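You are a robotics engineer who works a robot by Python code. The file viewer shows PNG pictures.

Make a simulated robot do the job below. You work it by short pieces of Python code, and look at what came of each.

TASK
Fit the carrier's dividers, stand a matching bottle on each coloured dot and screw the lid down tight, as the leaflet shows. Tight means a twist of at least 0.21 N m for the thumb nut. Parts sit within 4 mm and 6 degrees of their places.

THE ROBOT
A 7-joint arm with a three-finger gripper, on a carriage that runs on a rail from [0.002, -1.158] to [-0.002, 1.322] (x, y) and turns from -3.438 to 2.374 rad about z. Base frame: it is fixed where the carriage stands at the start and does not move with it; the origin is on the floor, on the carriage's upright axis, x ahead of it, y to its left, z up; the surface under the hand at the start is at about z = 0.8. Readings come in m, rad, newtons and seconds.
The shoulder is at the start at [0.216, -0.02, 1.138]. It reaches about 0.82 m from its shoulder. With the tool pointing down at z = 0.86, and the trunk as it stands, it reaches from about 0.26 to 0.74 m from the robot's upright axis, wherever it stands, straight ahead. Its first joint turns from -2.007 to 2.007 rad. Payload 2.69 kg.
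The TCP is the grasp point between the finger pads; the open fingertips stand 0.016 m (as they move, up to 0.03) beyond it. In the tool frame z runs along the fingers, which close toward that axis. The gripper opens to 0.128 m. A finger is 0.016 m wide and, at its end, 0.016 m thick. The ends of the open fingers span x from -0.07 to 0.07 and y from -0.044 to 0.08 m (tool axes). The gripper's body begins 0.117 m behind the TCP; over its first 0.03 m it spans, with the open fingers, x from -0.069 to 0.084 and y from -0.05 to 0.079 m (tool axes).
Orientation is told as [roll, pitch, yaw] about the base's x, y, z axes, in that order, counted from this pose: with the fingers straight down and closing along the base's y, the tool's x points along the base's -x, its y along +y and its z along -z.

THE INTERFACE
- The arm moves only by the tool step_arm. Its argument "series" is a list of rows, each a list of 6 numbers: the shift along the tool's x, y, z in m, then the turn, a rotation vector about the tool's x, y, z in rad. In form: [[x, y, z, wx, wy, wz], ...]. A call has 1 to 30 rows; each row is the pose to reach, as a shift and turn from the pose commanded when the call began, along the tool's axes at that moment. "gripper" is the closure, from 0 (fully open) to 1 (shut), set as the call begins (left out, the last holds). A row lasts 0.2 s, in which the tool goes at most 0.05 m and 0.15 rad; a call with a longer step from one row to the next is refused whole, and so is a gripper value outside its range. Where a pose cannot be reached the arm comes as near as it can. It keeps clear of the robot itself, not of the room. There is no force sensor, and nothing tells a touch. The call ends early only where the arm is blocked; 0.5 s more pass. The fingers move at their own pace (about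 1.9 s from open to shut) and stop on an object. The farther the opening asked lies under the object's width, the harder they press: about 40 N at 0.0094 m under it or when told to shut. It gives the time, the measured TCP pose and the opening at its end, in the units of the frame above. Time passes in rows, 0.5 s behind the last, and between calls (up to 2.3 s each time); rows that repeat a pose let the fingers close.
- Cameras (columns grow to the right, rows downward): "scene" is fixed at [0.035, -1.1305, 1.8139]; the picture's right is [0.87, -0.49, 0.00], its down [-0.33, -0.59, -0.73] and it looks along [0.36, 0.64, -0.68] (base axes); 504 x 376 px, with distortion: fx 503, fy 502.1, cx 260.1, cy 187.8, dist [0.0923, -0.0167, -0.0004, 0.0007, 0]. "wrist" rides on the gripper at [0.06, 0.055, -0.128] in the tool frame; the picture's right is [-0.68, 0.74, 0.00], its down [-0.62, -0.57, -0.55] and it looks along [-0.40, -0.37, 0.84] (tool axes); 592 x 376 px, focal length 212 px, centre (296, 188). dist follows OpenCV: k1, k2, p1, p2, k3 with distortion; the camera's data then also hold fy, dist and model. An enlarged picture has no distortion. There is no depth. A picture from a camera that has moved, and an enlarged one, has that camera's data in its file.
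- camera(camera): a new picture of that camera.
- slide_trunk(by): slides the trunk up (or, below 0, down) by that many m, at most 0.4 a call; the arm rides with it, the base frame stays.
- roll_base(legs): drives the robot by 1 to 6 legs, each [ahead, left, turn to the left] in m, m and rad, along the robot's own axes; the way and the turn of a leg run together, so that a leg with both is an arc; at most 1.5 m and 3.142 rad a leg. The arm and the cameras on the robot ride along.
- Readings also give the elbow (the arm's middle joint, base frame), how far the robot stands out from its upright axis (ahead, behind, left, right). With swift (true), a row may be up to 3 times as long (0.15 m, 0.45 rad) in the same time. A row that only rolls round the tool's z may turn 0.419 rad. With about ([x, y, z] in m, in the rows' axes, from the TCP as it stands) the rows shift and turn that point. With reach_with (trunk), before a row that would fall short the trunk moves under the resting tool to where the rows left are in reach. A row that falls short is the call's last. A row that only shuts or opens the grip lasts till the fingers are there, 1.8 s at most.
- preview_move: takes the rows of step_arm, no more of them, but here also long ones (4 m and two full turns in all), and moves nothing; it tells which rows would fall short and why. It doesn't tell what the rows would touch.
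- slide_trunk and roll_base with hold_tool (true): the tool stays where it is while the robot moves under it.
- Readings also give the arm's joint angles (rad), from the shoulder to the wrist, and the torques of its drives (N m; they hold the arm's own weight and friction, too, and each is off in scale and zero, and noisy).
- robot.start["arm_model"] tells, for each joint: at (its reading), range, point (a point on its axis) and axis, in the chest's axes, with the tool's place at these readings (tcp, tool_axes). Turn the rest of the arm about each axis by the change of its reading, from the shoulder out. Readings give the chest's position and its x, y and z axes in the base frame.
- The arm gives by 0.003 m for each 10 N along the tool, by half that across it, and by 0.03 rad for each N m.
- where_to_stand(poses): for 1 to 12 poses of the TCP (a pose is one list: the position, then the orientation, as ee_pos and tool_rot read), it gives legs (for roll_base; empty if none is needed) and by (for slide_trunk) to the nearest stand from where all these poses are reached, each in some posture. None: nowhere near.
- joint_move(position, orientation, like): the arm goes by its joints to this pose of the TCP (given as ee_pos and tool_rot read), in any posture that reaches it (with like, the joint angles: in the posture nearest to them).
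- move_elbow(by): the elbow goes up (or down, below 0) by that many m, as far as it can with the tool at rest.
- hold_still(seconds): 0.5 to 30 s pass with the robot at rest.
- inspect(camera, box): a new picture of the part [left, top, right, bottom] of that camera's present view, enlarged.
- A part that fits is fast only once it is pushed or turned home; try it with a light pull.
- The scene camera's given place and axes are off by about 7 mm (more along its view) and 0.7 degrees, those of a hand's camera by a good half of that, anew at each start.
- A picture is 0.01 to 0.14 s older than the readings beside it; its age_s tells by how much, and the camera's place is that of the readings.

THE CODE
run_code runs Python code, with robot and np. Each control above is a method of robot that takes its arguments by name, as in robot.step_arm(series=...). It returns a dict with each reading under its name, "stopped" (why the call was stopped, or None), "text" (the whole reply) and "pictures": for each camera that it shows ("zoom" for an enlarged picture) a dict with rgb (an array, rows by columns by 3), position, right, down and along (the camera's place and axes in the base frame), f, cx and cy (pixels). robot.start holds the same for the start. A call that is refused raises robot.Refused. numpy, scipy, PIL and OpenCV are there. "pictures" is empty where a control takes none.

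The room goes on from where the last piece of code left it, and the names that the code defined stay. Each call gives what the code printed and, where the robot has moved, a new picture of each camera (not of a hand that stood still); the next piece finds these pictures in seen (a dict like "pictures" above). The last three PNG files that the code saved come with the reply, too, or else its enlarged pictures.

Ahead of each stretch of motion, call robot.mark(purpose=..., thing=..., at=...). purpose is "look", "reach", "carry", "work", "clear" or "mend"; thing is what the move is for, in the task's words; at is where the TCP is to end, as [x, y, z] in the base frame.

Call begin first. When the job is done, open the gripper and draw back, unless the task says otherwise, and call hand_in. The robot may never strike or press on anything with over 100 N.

Request:
begin()

```text
The code runs in /workdir/runs/start0.
t: 0.0
ee_pos: [0.5891, 0.0481, 1.1162]
tool_rot: [-0.001, 0.0, 0.001]
finger_gap: 0.128
joint angles: [0.129, -0.309, 0.403, 1.372, -0.49, 1.635, -0.311]
joint torques: [-0.76, 0.02, -12.8, -5.79, 0.06, 0.03, -0.01]
elbow: [0.3584, 0.0063, 1.4099]
trunk travel left (down, up): [-0.775, 0.215]
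robot x, y, heading: [0.0014, -0.0003, 0.002]
stands out: [0.67, 0.219, 1.532, 1.368]
chest position: [-0.0007, 0.0008, 1.1581]
chest axes: [[1.0, 0.0, 0.0], [0.0, 1.0, 0.0], [0.0, 0.0, 1.0]]
at 0 s; pictures: scene, wrist
```

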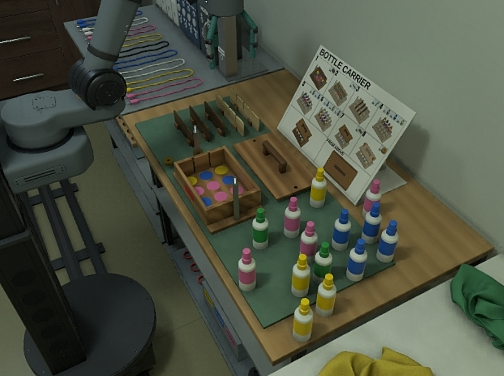

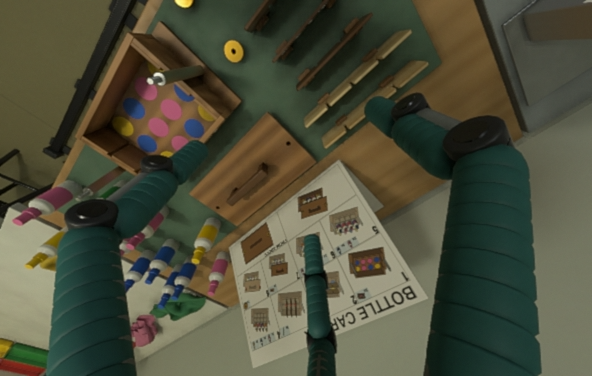

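```python
from PIL import Image
import cv2, json
print(robot.start.keys())
print(robot.start['arm_model'])
for k,v in robot.start['pictures'].items():
    print(k,{a:(b if a!='rgb' else b.shape) for a,b in v.items()})
def save(p,name,scale=1):
    im=Image.fromarray(p['rgb'] if isinstance(p,dict) else p)
    if scale!=1: im=im.resize((int(im.width*scale),int(im.height*scale)),Image.LANCZOS)
    im.save(name)
r=robot.inspect(camera='scene',box=[270,40,420,210])
z1=r['pictures']['zoom']; print({a:(b if a!='rgb' else b.shape) for a,b in z1.items()})
save(z1,'a.png')
r=robot.inspect(camera='scene',box=[150,80,320,240]); z2=r['pictures']['zoom']; save(z2,'b.png')
r=robot.inspect(camera='wrist',box=[220,150,440,376]); z3=r['pictures']['zoom']; save(z3,'c.png')
```

```text
dict_keys(['stopped', 'text', 't', 'ee_pos', 'tool_rot', 'finger_gap', 'joint angles', 'joint torques', 'elbow', 'trunk travel left (down, up)', 'robot x, y, heading', 'stands out', 'chest position', 'chest axes', 'pictures', 'arm_model'])
{'at': [0.12863, -0.3084, 0.403, 1.37096, -0.49009, 1.63555, -0.31049], 'range': [[-1.95477, 1.95477], [-2.35619, 2.35619], [-0.31416, 2.70526], [0.03491, 2.56563], [-2.86234, 2.86234], [-2.86234, 2.86234], [-3.00197, 3.00197]], 'point': [[0.06, 0.0, -0.1], [0.2157, -0.0202, -0.02], [0.2157, -0.0202, 0.0], [0.3583, 0.0057, 0.2504], [0.4372, 0.0201, 0.2698], [0.5899, 0.0478, 0.2378], [0.5899, 0.0478, 0.1678]], 'axis': [[0.0, 0.0, -1.0], [0.0, 0.0, -1.0], [-0.1787, 0.9839, 0.0], [-0.1787, 0.9839, 0.0], [0.9637, 0.175, -0.2017], [0.2646, 0.8245, -0.5002], [-0.0001, 0.0, -1.0]], 'slides': [False, False, False, False, False, False, False], 'tcp': [0.5899, 0.0478, -0.0422], 'tool_axes': [[-1.0, 0.0001, 0.0001], [0.0001, 1.0, 0.0], [-0.0001, 0.0, -1.0]]}
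scene {'position': array([ 0.035 , -1.1305,  1.8139]), 'right': array([ 0.8716, -0.4901,  0.    ]), 'down': array([-0.3331, -0.5924, -0.7336]), 'along': array([ 0.3596,  0.6394, -0.6796]), 'f': 503.0, 'cx': 260.1, 'cy': 187.8, 'fy': 502.1, 'dist': array([ 0.0923, -0.0167, -0.0004,  0.0007,  0.    ]), 'model': 'radial', 'age_s': 0.054, 'rgb': (376, 504, 3)}
wrist {'position': array([0.5302, 0.1019, 1.244 ]), 'right': array([ 6.754e-01,  7.374e-01, -3.000e-04]), 'down': array([ 0.6169, -0.5648,  0.5481]), 'along': array([ 0.404 , -0.3704, -0.8364]), 'f': 212.2, 'cx': 296.0, 'cy': 188.0, 'age_s': 0.034, 'rgb': (376, 592, 3)}
{'position': array([ 0.035 , -1.1305,  1.8139]), 'right': array([ 0.8716, -0.4901,  0.    ]), 'down': array([-0.3331, -0.5924, -0.7336]), 'along': array([ 0.3596,  0.6394, -0.6796]), 'f': 1119.1, 'cx': 64.9, 'cy': 326.8, 'age_s': 0.054, 'rgb': (376, 504, 3)}
at 0 s; pictures: a.png, b.png, c.png
```

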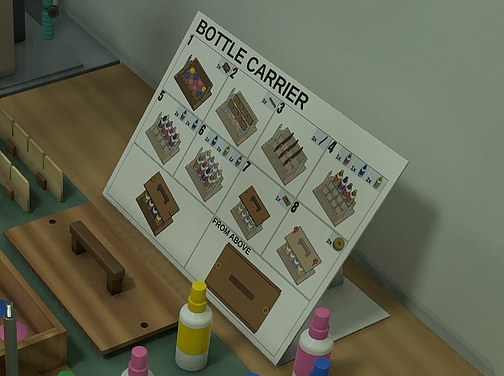

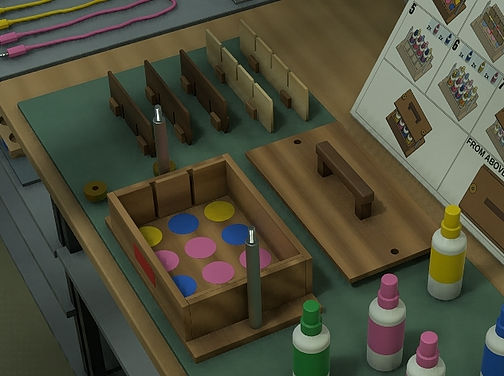

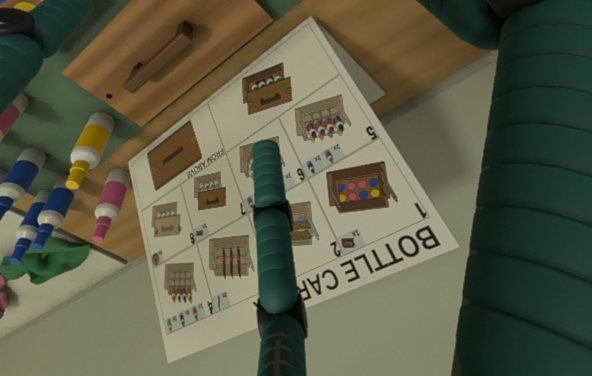

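```python
def zoom(cam,box):
    return robot.inspect(camera=cam,box=box)['pictures']['zoom']
a=zoom('scene',[295,55,379,118]); save(a,'a.png',2)
b=zoom('scene',[335,85,419,148]); save(b,'b.png',2)
c=zoom('scene',[278,85,362,148]); save(c,'c.png',2)
```

```text
at 0 s; pictures: a.png, b.png, c.png
```

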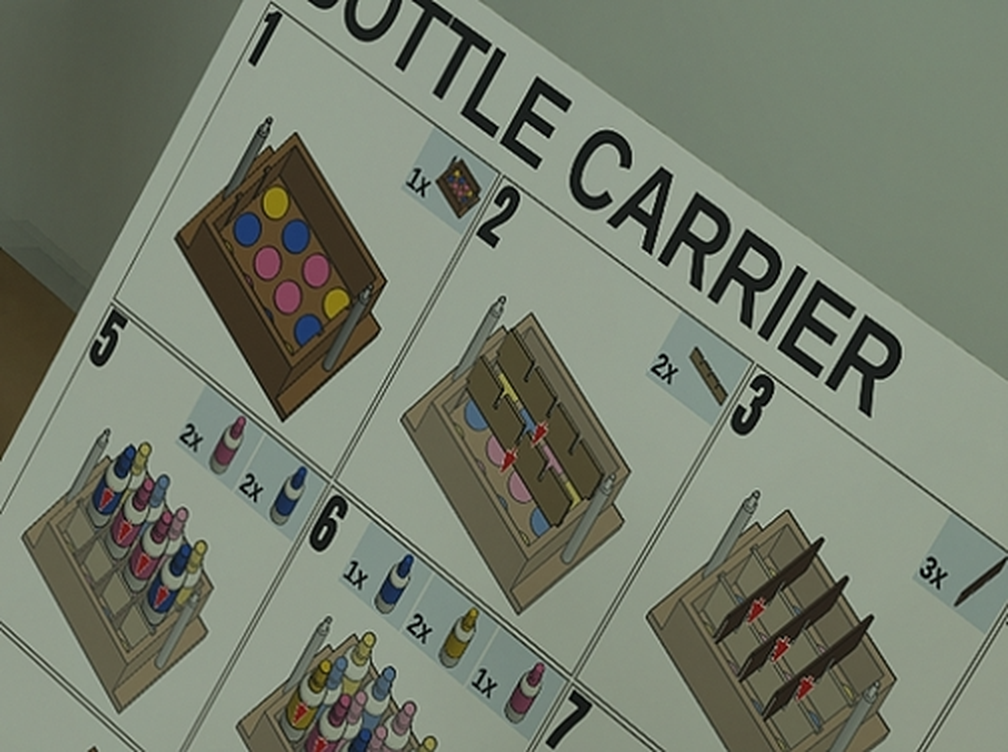

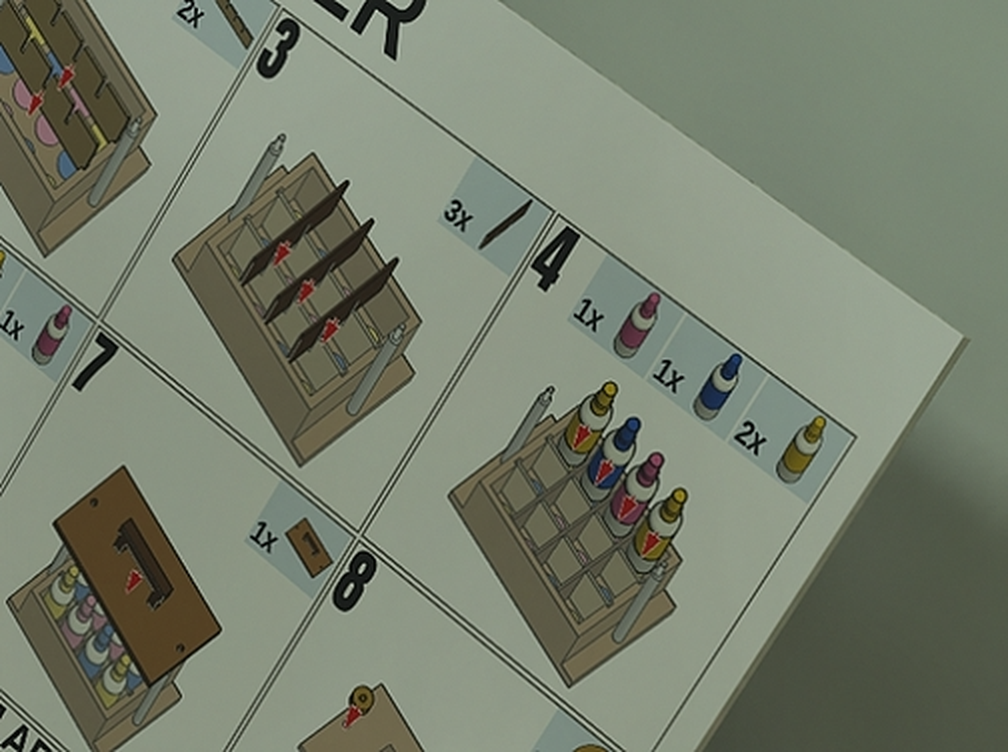

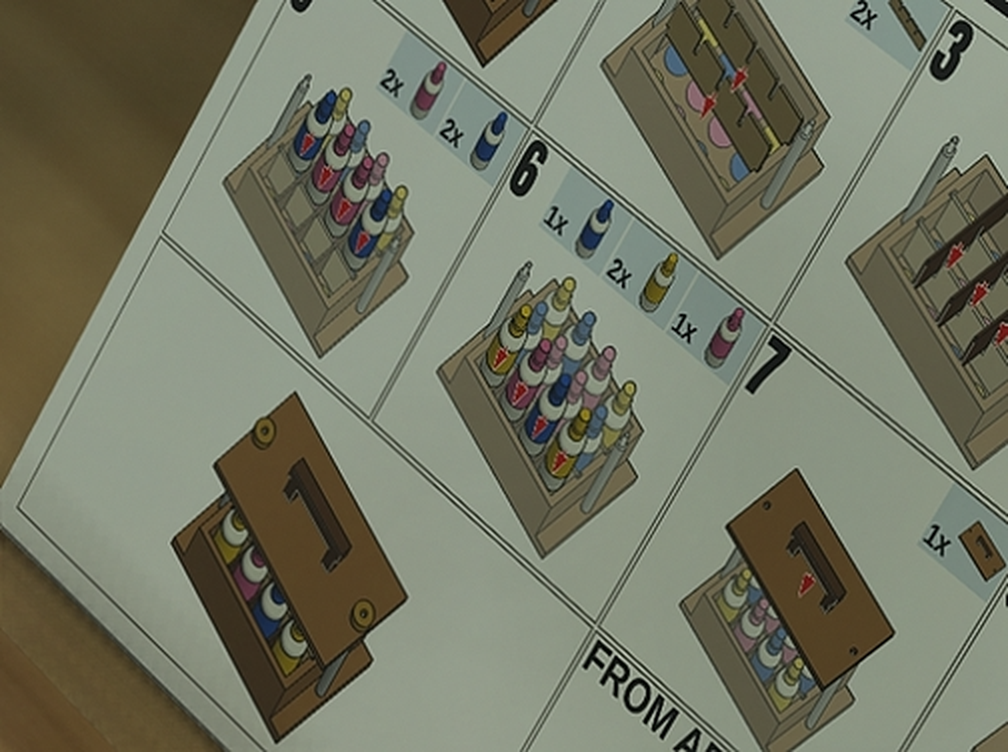

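```python
a=zoom('scene',[320,135,404,198]); save(a,'a.png',2)
b=zoom('scene',[170,85,270,160]); save(b,'b.png',2)
c=zoom('scene',[160,140,280,230]); save(c,'c.png',2)
```

```text
at 0 s; pictures: a.png, b.png, c.png
```

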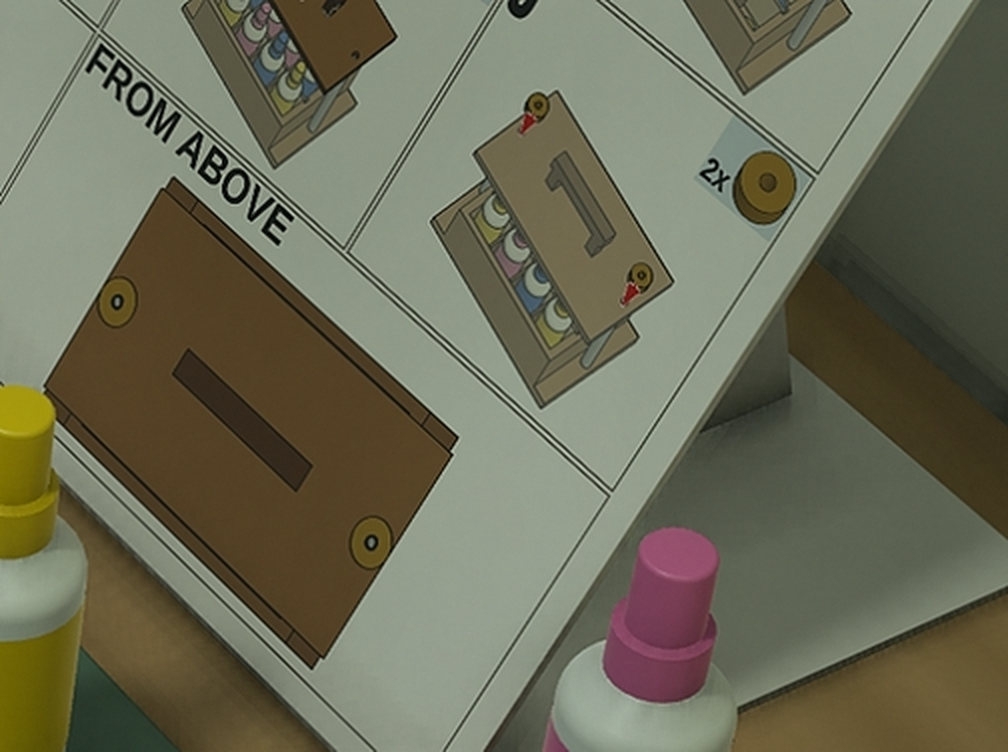

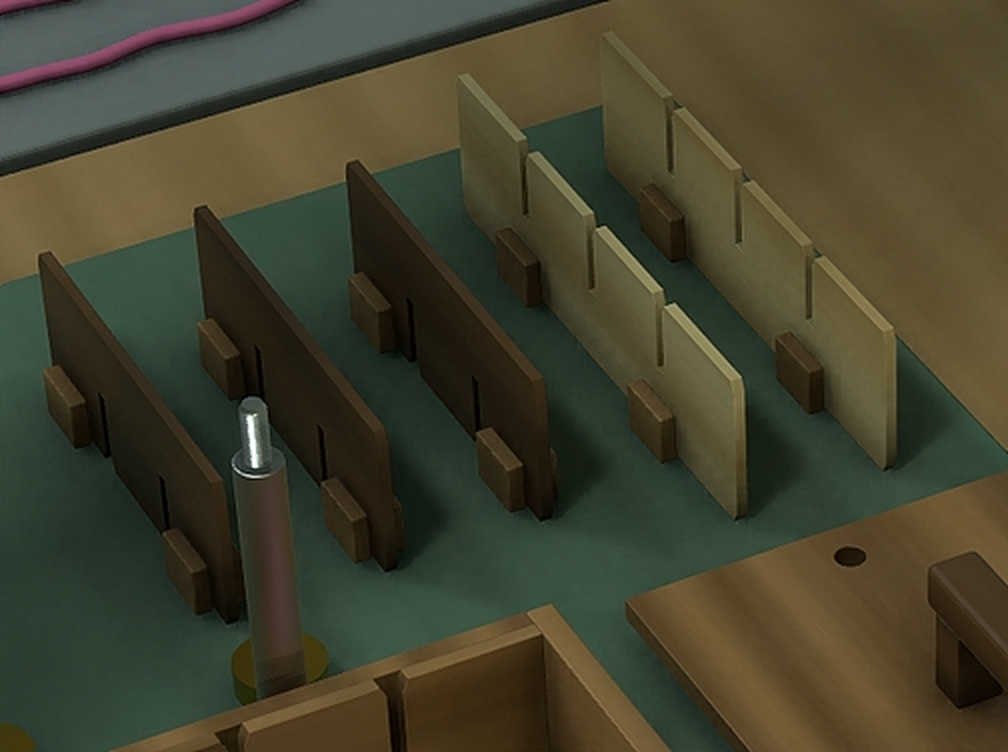

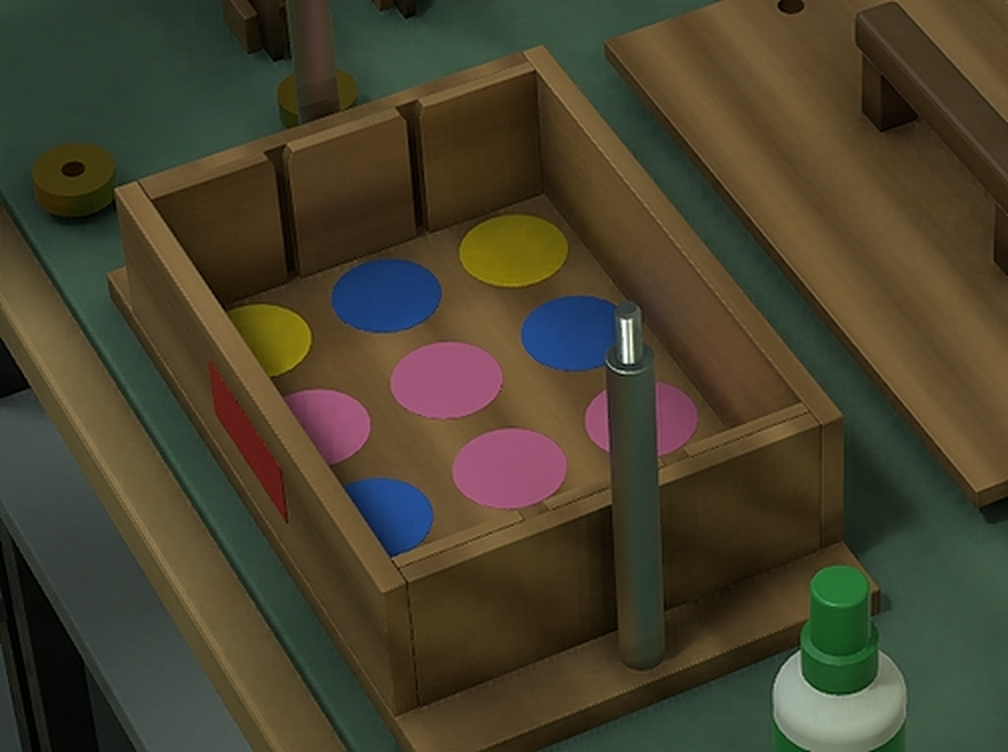

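```python
a=zoom('wrist',[60,0,260,190]); save(a,'a.png',2)
b=zoom('wrist',[230,0,450,160]); save(b,'b.png',2)
c=zoom('scene',[220,160,420,350]); save(c,'c.png',2)
```

```text
at 0 s; pictures: a.png, b.png, c.png
```

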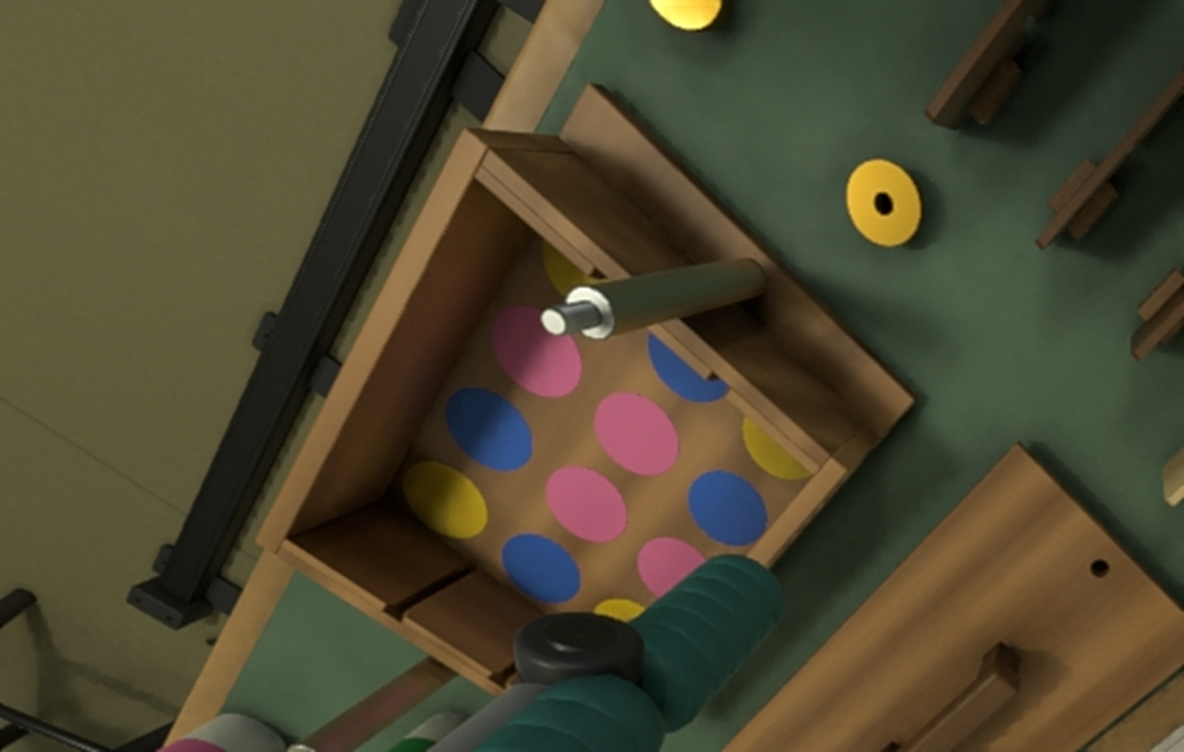

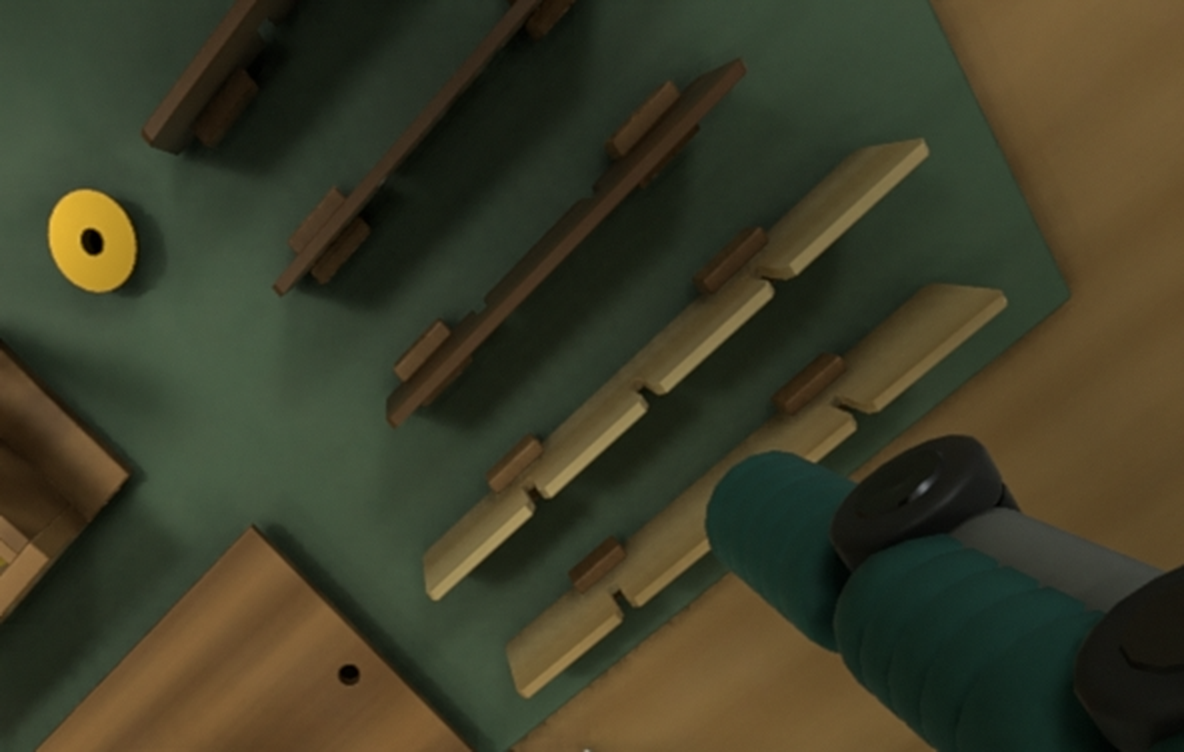

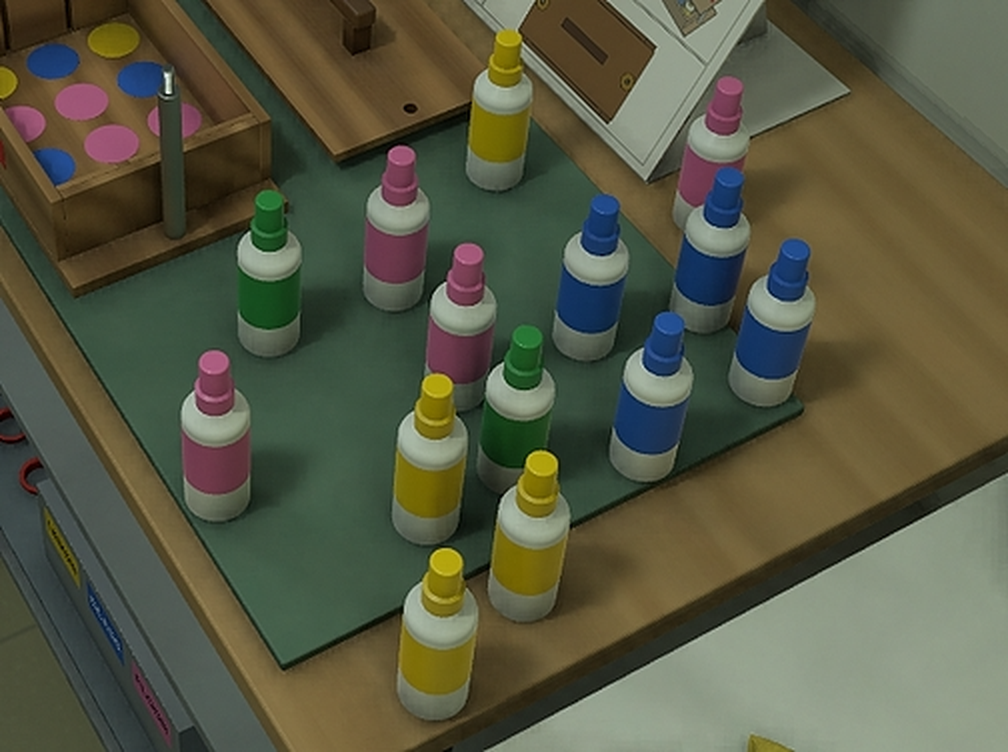

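```python
from scipy.spatial.transform import Rotation as Rot
from scipy.optimize import least_squares
from PIL import ImageDraw
import pickle, time
np.set_printoptions(precision=4,suppress=True,linewidth=160)
R0=np.diag([-1.,1.,-1.])
def rpy2R(rpy): return Rot.from_euler('xyz',rpy).as_matrix()@R0
def R2rpy(R): return Rot.from_matrix(R@R0.T).as_euler('xyz')
def mosaic(cam,S=4,region=None):
    W,H=(592,376) if cam=='wrist' else (504,376)
    base=robot.camera(camera=cam); b=base['pictures'][cam]
    x0,y0,x1,y1=region or (0,0,W,H)
    f=b['f']*S; cx=(b['cx']-x0)*S; cy=(b['cy']-y0)*S
    OW,OH=int((x1-x0)*S),int((y1-y0)*S)
    acc=np.zeros((OH,OW,3),np.float32); ws=np.zeros((OH,OW),np.float32)
    tw,th=W/S,H/S
    nx=max(1,int(np.ceil(((x1-x0)-tw)/(tw*0.92)))+1); ny=max(1,int(np.ceil(((y1-y0)-th)/(th*0.92)))+1)
    for l in np.linspace(x0,max(x0,x1-tw),nx):
        for t in np.linspace(y0,max(y0,y1-th),ny):
            l2=min(l,W-tw); t2=min(t,H-th)
            z=zoom(cam,[float(l2),float(t2),float(l2+tw),float(t2+th)])
            s=f/z['f']
            M=np.array([[s,0,cx-s*z['cx']+0.5*s-0.5],[0,s,cy-s*z['cy']+0.5*s-0.5]])
            w=np.minimum.outer(np.minimum(np.arange(H),np.arange(H)[::-1]),np.minimum(np.arange(W),np.arange(W)[::-1])).astype(np.float32).clip(0,12)
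            ww=cv2.warpAffine(w,M,(OW,OH))
            acc+=cv2.warpAffine(z['rgb'].astype(np.float32),M,(OW,OH),flags=cv2.INTER_CUBIC,borderMode=cv2.BORDER_REPLICATE)*ww[...,None]; ws+=ww
    out={k:np.array(b[k]) for k in('position','right','down','along')}
    out.update(f=f,cx=cx,cy=cy,rgb=(acc/np.maximum(ws,1e-3)[...,None]).clip(0,255).astype(np.uint8),cam=cam)
    return out,base
t0=time.time()
W0,base=mosaic('wrist',4)
print(time.time()-t0, base.keys(), base['text'])
S0,_=mosaic('scene',6,(110,80,430,360))
print(time.time()-t0)
save(W0,'a.png',0.6); save(S0,'b.png',0.6)
```

```text
14.964821577072144 dict_keys(['stopped', 'text', 'taken', 'pictures']) taken
32.186156272888184
at 0 s; pictures: a.png, b.png
```

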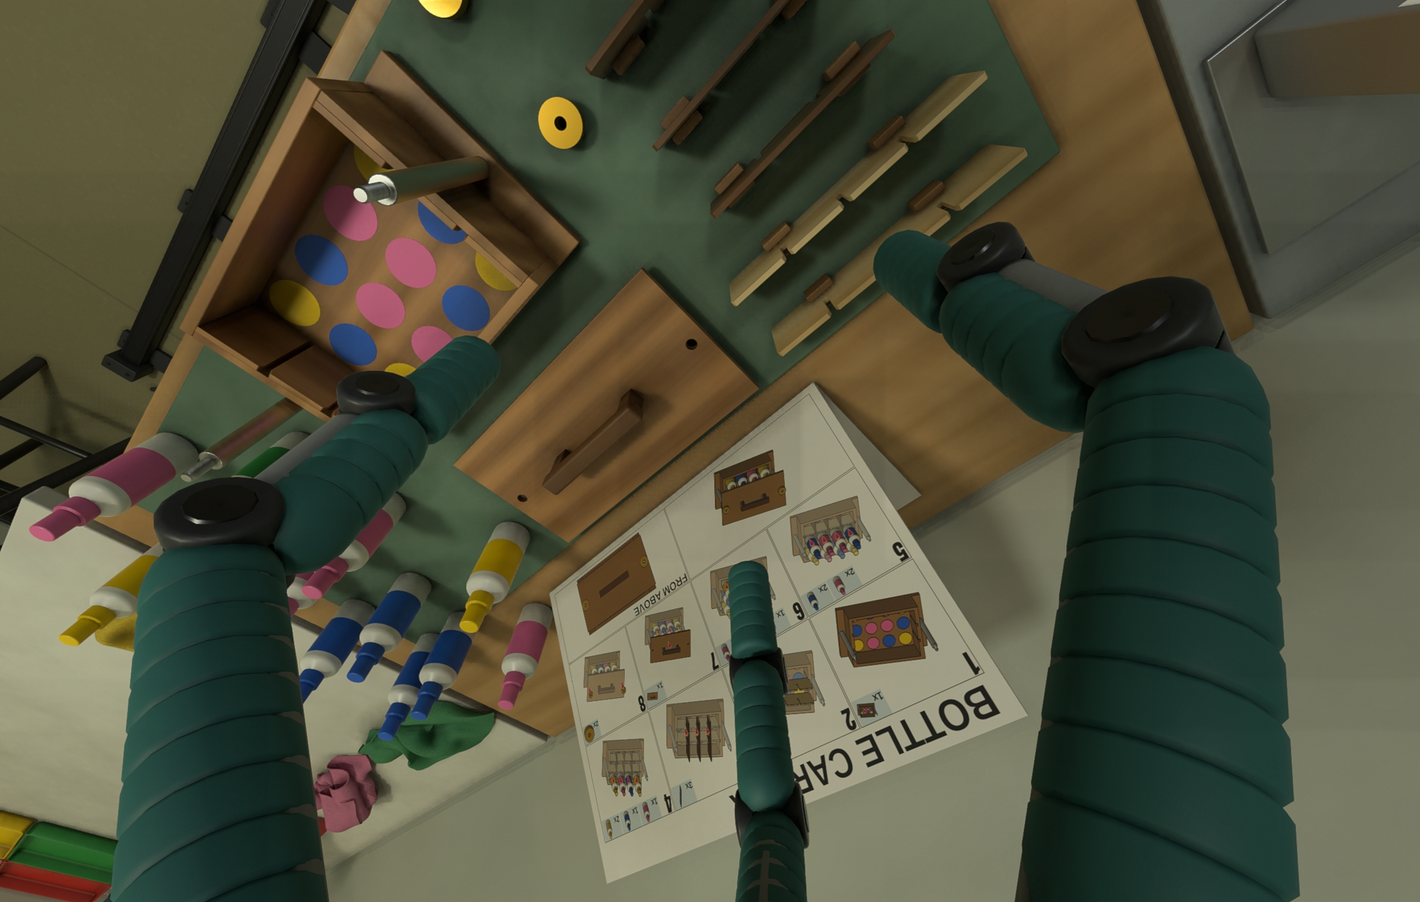

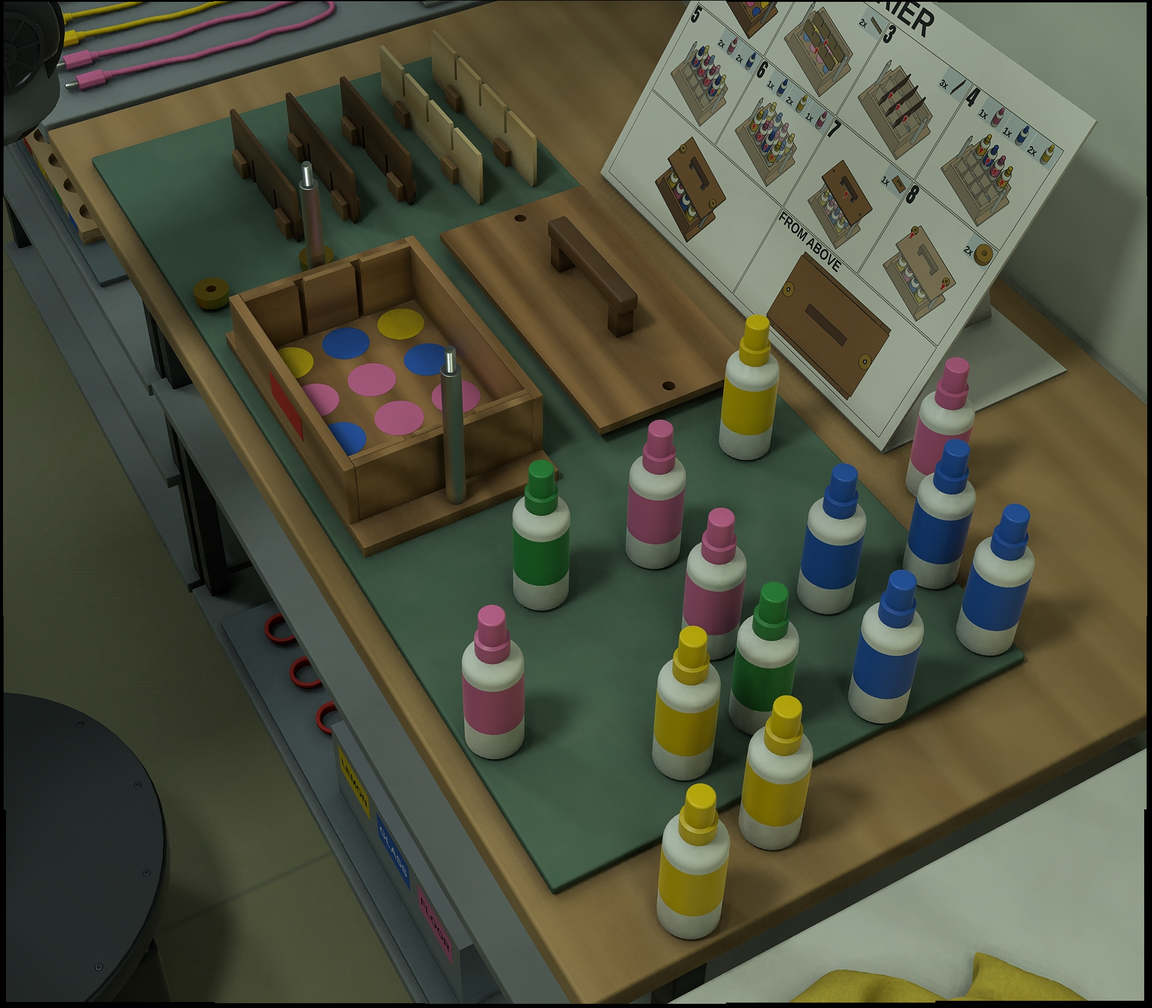

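```python
def camR(p): return np.stack([p['right'],p['down'],p['along']],1)
def ray(p,u,v):
    d=camR(p)@np.array([(u-p['cx'])/p['f'],(v-p['cy'])/p['f'],1.]); return d/np.linalg.norm(d)
def proj(p,X):
    X=np.asarray(X,float); c=(X-p['position'])@camR(p)
    return np.stack([p['cx']+p['f']*c[...,0]/c[...,2],p['cy']+p['f']*c[...,1]/c[...,2]],-1)
def hit(p,u,v,z):
    d=ray(p,u,v); return p['position']+d*(z-p['position'][2])/d[2]
def tri(obs):
    A=np.zeros((3,3));b=np.zeros(3)
    for p,u,v in obs:
        d=ray(p,u,v);M=np.eye(3)-np.outer(d,d);A+=M;b+=M@p['position']
    X=np.linalg.solve(A,b)
    return X,[np.linalg.norm(np.cross(X-p['position'],ray(p,u,v))) for p,u,v in obs]
def sheet(items,name,r=30,k=4,cols=5,gain=1.0):
    # items: (pic,u,v,label); crosshair at (u,v); ticks each 10 px
    n=len(items); rows=(n+cols-1)//cols; s=2*r*k
    out=Image.new('RGB',(cols*(s+4),rows*(s+4)),(255,255,255))
    for i,(p,u,v,l) in enumerate(items):
        M=np.array([[k,0,-(u-r)*k+0.5*k-0.5],[0,k,-(v-r)*k+0.5*k-0.5]],float)
        a=cv2.warpAffine(p['rgb'],M,(s,s),flags=cv2.INTER_CUBIC)
        if gain!=1: a=(255*(a/255.)**(1/gain)).astype(np.uint8)
        im=Image.fromarray(a); d=ImageDraw.Draw(im); c=s/2-0.5
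        for a0,a1 in((-14,-4),(4,14)):
            d.line([c+a0,c,c+a1,c],fill=(255,0,0)); d.line([c,c+a0,c,c+a1],fill=(255,0,0))
        d.point([c,c],fill=(255,0,0))
        d.text((2,2),f'{l} {u:.0f},{v:.0f}',fill=(255,255,0))
        out.paste(im,((i%cols)*(s+4),(i//cols)*(s+4)))
    out.save(name)
def view(p,box,name,k=1.0,gain=1.0,pts=None,lines=None,grid=50):
    x0,y0,x1,y1=box
    M=np.array([[k,0,-x0*k+0.5*k-0.5],[0,k,-y0*k+0.5*k-0.5]],float)
    a=cv2.warpAffine(p['rgb'],M,(int((x1-x0)*k),int((y1-y0)*k)),flags=cv2.INTER_CUBIC)
    if gain!=1: a=(255*(a/255.)**(1/gain)).astype(np.uint8)
    a=np.ascontiguousarray(a)
    if lines is not None:
        for L in lines:
            q=(proj(p,np.array(L))-[x0,y0])*k-0.5
            cv2.polylines(a,[np.round(q*16).astype(np.int32)],False,(255,0,255),1,cv2.LINE_AA,4)
    im=Image.fromarray(a); d=ImageDraw.Draw(im)
    if grid:
        for x in range(int(np.ceil(x0/grid))*grid,int(x1),grid):
            d.line([(x-x0)*k,0,(x-x0)*k,8],fill=(255,255,0)); d.text(((x-x0)*k+2,8),str(x),fill=(255,255,0))
        for y in range(int(np.ceil(y0/grid))*grid,int(y1),grid):
            d.line([0,(y-y0)*k,8,(y-y0)*k],fill=(255,255,0)); d.text((10,(y-y0)*k-5),str(y),fill=(255,255,0))
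    if pts is not None:
        for X in pts:
            u,v=(proj(p,X)-[x0,y0])*k-0.5
            d.line([u-5,v,u+5,v],fill=(255,0,0)); d.line([u,v-5,u,v+5],fill=(255,0,0))
    im.save(name)
F={ # scene, wrist (0.6-scale coordinates)
'stud1':((306,164),(360,195)),'stud2':((450,350),(187,474)),
'hole1':((520,218),(692,344)),'hole2':((669,385),(522,498)),
'nut1':((212,287),None),'nut2':(None,(560,123)),
'dot_m1':((372,380),(411,263)),'dot_m2':((399,418),(380,305)),
'lidc1':((441,235),(643,270)),'lidc2':((602,429),(455,466)),
'L1a':((383,46),(984,74)),'L1b':((481,152),(735,304)),
'L2a':((434,31),(1024,151)),'L2b':((535,138),(781,354)),
'C3a':((343,78),(892,33)),'C3b':((411,151),(714,216)),
'C2b':((353,170),(656,148)),
'wall_fl':((411,238),(531,285)),'wall_nl':((232,297),(312,81)),'wall_nr':((350,467),(184,327)),
'capY':((757,321),(470,625)),'capP':((957,365),(506,703)),'capP2':((491,612),(43,532)),
}
items=[]
for k,(s,w) in F.items():
    if s and w:
        X,e=tri([(S0,s[0]/.6,s[1]/.6),(W0,w[0]/.6,w[1]/.6)]); print(k,X,round(e[0]*2000,1))
```

```text
stud1 [ 0.4422 -0.0367  0.9836] 2.4
stud2 [ 0.4431 -0.2779  0.9765] 1.4
hole1 [ 0.6383 -0.0163  0.8424] 5.4
hole2 [ 0.6409 -0.2588  0.8371] 3.2
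dot_m1 [ 0.442  -0.1334  0.8329] 1.6
dot_m2 [ 0.4418 -0.1826  0.8319] 1.6
lidc1 [ 0.5686 -0.0027  0.8418] 2.8
lidc2 [ 0.5715 -0.2745  0.8359] 0.3
L1a [0.6232 0.2274 0.889 ] 9.2
L1b [0.6282 0.0383 0.882 ] 7.9
L2a [0.6769 0.2293 0.8867] 11.7
L2b [0.6826 0.0384 0.8775] 8.5
C3a [0.571  0.1999 0.8867] 5.1
C3b [0.5741 0.0665 0.8854] 6.6
C2b [0.5203 0.0666 0.8847] 2.3
wall_fl [ 0.5185 -0.0528  0.8922] 1.0
wall_nl [ 0.3642 -0.0509  0.8907] 4.4
wall_nr [ 0.3658 -0.2643  0.8868] 1.4
capY [ 0.67   -0.3248  0.941 ] 3.4
capP [ 0.7768 -0.4267  0.9295] 4.6
capP2 [ 0.3722 -0.4742  0.9406] 6.3
at 0 s; pictures: none, as the robot has not moved
```

```python
SG0,_=mosaic('scene',6,(190,0,290,90))
view(SG0,(0,0,600,540),'a.png',1.5,gain=1.4)
def Rz(a): return Rot.from_euler('z',a).as_matrix()
def Ryaw(deg): return Rz(np.radians(deg))@R0
class St: pass
st=St(); st.p=np.array(robot.start['ee_pos'],float); st.R=Ryaw(0); st.last=robot.start; st.log=[]
def densify(wps,blend):
    # wps: list of (p,R); returns dense list with rounded corners
    P=[np.array(w[0],float) for w in wps]; Rs=[w[1] for w in wps]
    rv=[np.zeros(3)]
    for i in range(1,len(Rs)): rv.append(rv[-1]+Rot.from_matrix(Rs[i]@Rs[i-1].T).as_rotvec())
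    Q=[np.r_[p,r/3] for p,r in zip(P,rv)]
    pts=[Q[0]]
    def line(a,b): 
        for t in np.linspace(0,1,60)[1:]: pts.append(a+(b-a)*t)
    for i in range(1,len(Q)-1):
        a=Q[i-1]-Q[i]; b=Q[i+1]-Q[i]; la,lb=np.linalg.norm(a),np.linalg.norm(b)
        bl=blend[i-1] if hasattr(blend,'__len__') else blend
        d=min(bl,la*(0.5 if i>1 else 1),lb*(0.5 if i<len(Q)-2 else 1))
        A=Q[i]+a/max(la,1e-9)*d; B=Q[i]+b/max(lb,1e-9)*d
        line(pts[-1],A)
        for t in np.linspace(0,1,30)[1:]: pts.append((1-t)**2*A+2*t*(1-t)*Q[i]+t*t*B)
    line(pts[-1],Q[-1])
    return np.array(pts),Rs[0]
def plan(wps,v=0.04,acc=0.015,blend=0.03,vend=None,start=None):
    D,Rs=densify([start or (st.p,st.R)]+wps,blend)
    d=np.diff(D,axis=0); ds=np.maximum(np.linalg.norm(d[:,:3],axis=1),np.linalg.norm(d[:,3:],axis=1)*min(1,v/0.047))
    s=np.r_[0,np.cumsum(ds)]; L=s[-1]
    ae=vend or acc
    for n in range(1,200):
        i=np.arange(n); sp=np.minimum(np.minimum(v,acc*(i+1)),ae*(n-i))
        if sp.sum()>=L-1e-9: break
    ss=np.cumsum(sp)/sp.sum()*L
    Q=np.stack([np.interp(ss,s,D[:,j]) for j in range(6)],1)
    out=[(q[:3],Rot.from_rotvec(q[3:]*3).as_matrix()@Rs) for q in Q]
    out[-1]=(np.array(wps[-1][0],float),wps[-1][1])
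    return out
def rows_of(poses):
    rows=[];prev=np.zeros(3)
    for p,R in poses:
        w=Rot.from_matrix(st.R.T@R).as_rotvec(); th=np.linalg.norm(w)
        if th>1e-6:
            c=[w*(1+2*np.pi*k/th) for k in(-1,0,1)]; w=min(c,key=lambda x:np.linalg.norm(x-prev))
        prev=w
        rows.append([float(x) for x in np.r_[st.R.T@(p-st.p),w]])
    return rows
def report(r,tag=''):
    st.last=r; pm=np.array(r['ee_pos']); Rm=rpy2R(r['tool_rot'])
    e=Rot.from_matrix(Rm@st.R.T).as_rotvec()
    st.log.append((r['t'],st.p.copy(),st.R.copy(),pm,Rm,r['finger_gap']))
    print(tag,'t',r['t'],'stop',r['stopped'],'ee',pm,'err mm',np.round((pm-st.p)*1000,1),'rot mrad',np.round(e*1000,1),'gap',r['finger_gap'],'\n   q',r['joint angles'],'tau',r['joint torques'])
def run(poses,grip=None,tag='',**kw):
    r=None
    while poses:
        ch=poses[:30]; poses=poses[30:]
        a=dict(series=rows_of(ch),**kw)
        if grip is not None: a['gripper']=float(grip)
        r=robot.step_arm(**a)
        st.p,st.R=ch[-1][0].copy(),ch[-1][1].copy()
        report(r,tag)
        if r['stopped'] or np.linalg.norm(np.array(r['ee_pos'])-st.p)>0.008:
            print('!!',r['text']); break
    return r
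def preview(poses):
    k=max(1,int(np.ceil(len(poses)/29))); ps=poses[::-1][::k][::-1]
    return robot.preview_move(series=rows_of(ps))['text']
print(preview(plan([([0.625,0.133,0.98],Ryaw(-90)),([0.625,0.133,0.89],Ryaw(-90)),([0.68,0.133,0.89],Ryaw(-90)),([0.68,0.133,0.99],Ryaw(-90)),([0.44,-0.157,0.99],Ryaw(-90)),([0.42,-0.157,0.89],Ryaw(-90))])))
```

```text
every row is in reach
at 0 s; pictures: scene, wrist, a.png
```

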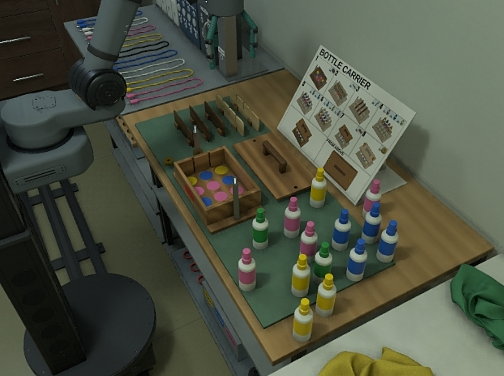

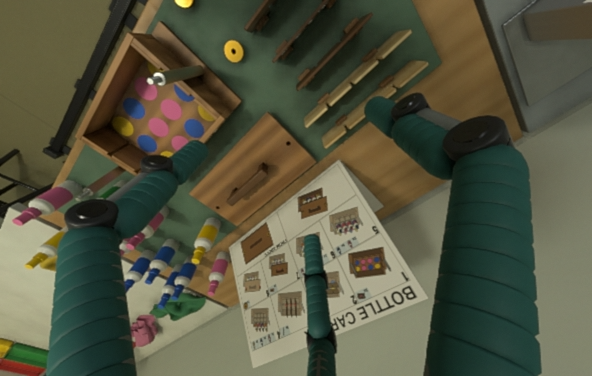

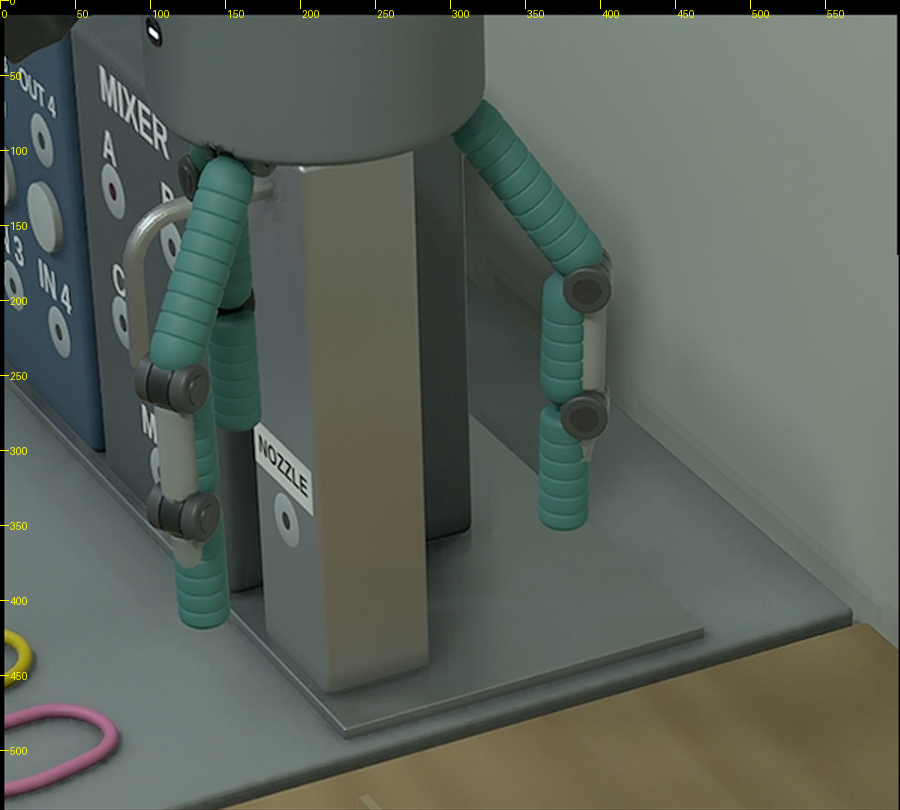

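```python
V={}
def keep(name,p):
    p['tp']=st.p.copy(); p['tR']=st.R.copy(); p['mp']=np.array(st.last['ee_pos']); p['mR']=rpy2R(st.last['tool_rot']); p['gap']=st.last['finger_gap']; p['name']=name
    V[name]=p; return p
def wshot(name,S=4,region=None): return keep(name,mosaic('wrist',S,region)[0])
def sshot(name,region,S=6): return keep(name,mosaic('scene',S,region)[0])
keep('W0',W0); keep('S0',S0); keep('SG0',SG0)
robot.mark(purpose='reach',thing='first long divider',at=[0.626,0.133,0.895])
r=run(plan([([0.607,0.09,1.055],Ryaw(-45))]),grip=0.4)
W1=wshot('W1'); save(W1,'a.png',0.6)
print(W1['position'], W1['tR'].T@(W1['position']-W1['tp']), W1['mR'].T@(W1['position']-W1['mp']))
print(W0['mR'].T@camR(W0)); print(W1['mR'].T@camR(W1)); print(W1['tR'].T@camR(W1))
```

```text
t 2.1 stop None ee [0.6059 0.0899 1.0544] err mm [-1.1 -0.1 -0.6] rot mrad [ 0.   1.4 -6.6] gap 0.0764 
   q [-0.014, -0.204, 0.511, 1.45, -0.398, 1.398, 0.613] tau [-0.86, 0.06, -13.9, -5.85, 0.16, 0.08, -0.07]
[0.6046 0.1704 1.1825] [ 0.0585  0.0552 -0.1275] [ 0.0583  0.0555 -0.1281]
[[-0.6761 -0.6163 -0.4036]
 [ 0.7367 -0.566  -0.37  ]
 [-0.0004 -0.5475  0.8368]]
[[-0.6756 -0.6169 -0.4038]
 [ 0.7373 -0.5639 -0.372 ]
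 [ 0.0016 -0.5491  0.8358]]
[[-0.6804 -0.6137 -0.4005]
 [ 0.7328 -0.5675 -0.3755]
 [ 0.003  -0.549   0.8358]]
at 2 s; pictures: scene, wrist, a.png
```

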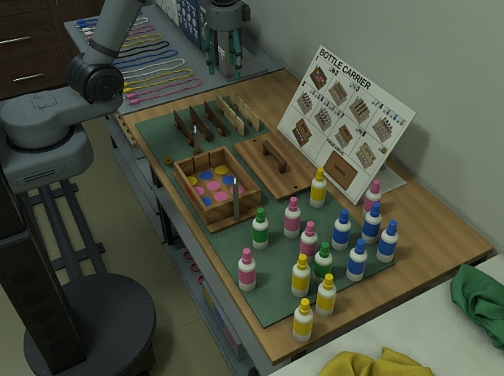

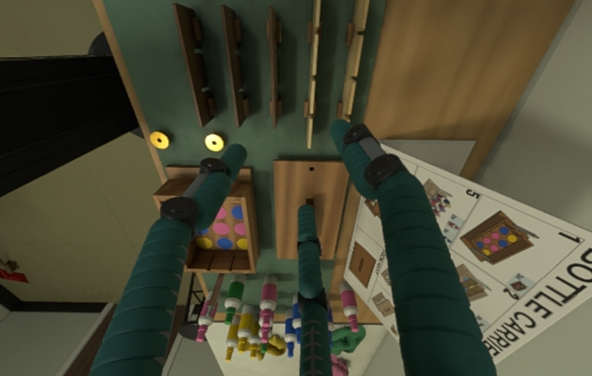

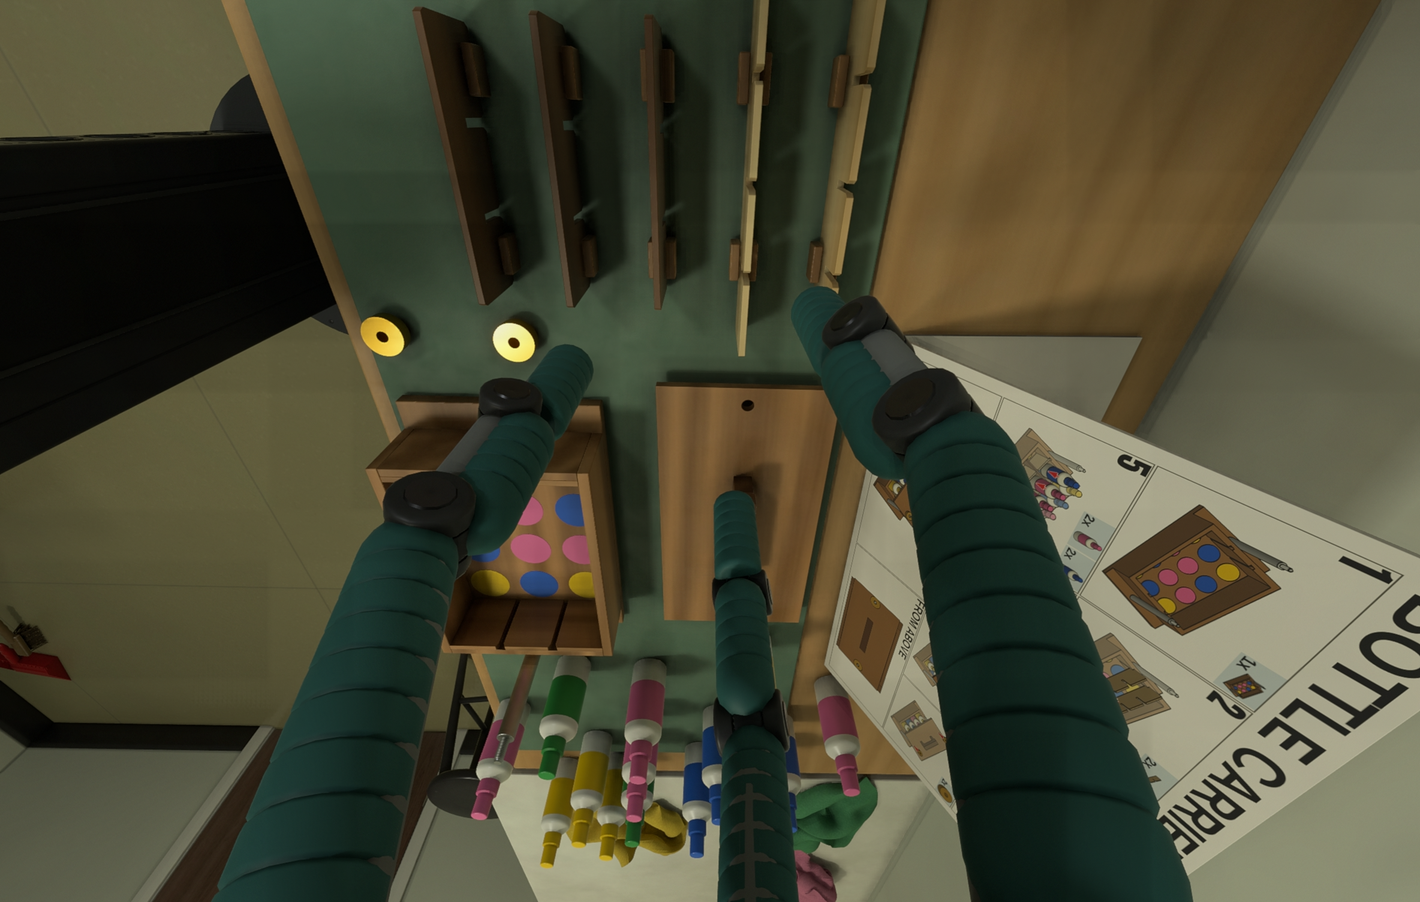

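```python
r=run(plan([([0.626,0.133,0.965],Ryaw(-90))]),grip=0.75)
W2=wshot('W2'); save(W2,'a.png',0.6)
print(W2['position'], W2['mR'].T@(W2['position']-W2['mp'])); print(W2['mR'].T@camR(W2))
S2=sshot('S2',(160,20,300,160)); save(S2,'b.png')
```

```text
t 4.2 stop None ee [0.6263 0.1326 0.9643] err mm [ 0.3 -0.4 -0.7] rot mrad [ 1.  -1.  -1.2] gap 0.0319 
   q [-0.169, -0.086, 0.716, 1.478, -0.298, 1.108, 1.527] tau [-0.73, 0.32, -15.89, -5.18, -0.09, -0.02, 0.01]
[0.6817 0.1932 1.0924] [ 0.0608  0.0555 -0.128 ]
[[-0.6778 -0.6149 -0.4029]
 [ 0.7352 -0.5678 -0.3702]
 [-0.0011 -0.5471  0.8371]]
at 4 s; pictures: scene, wrist, a.png, b.png
```

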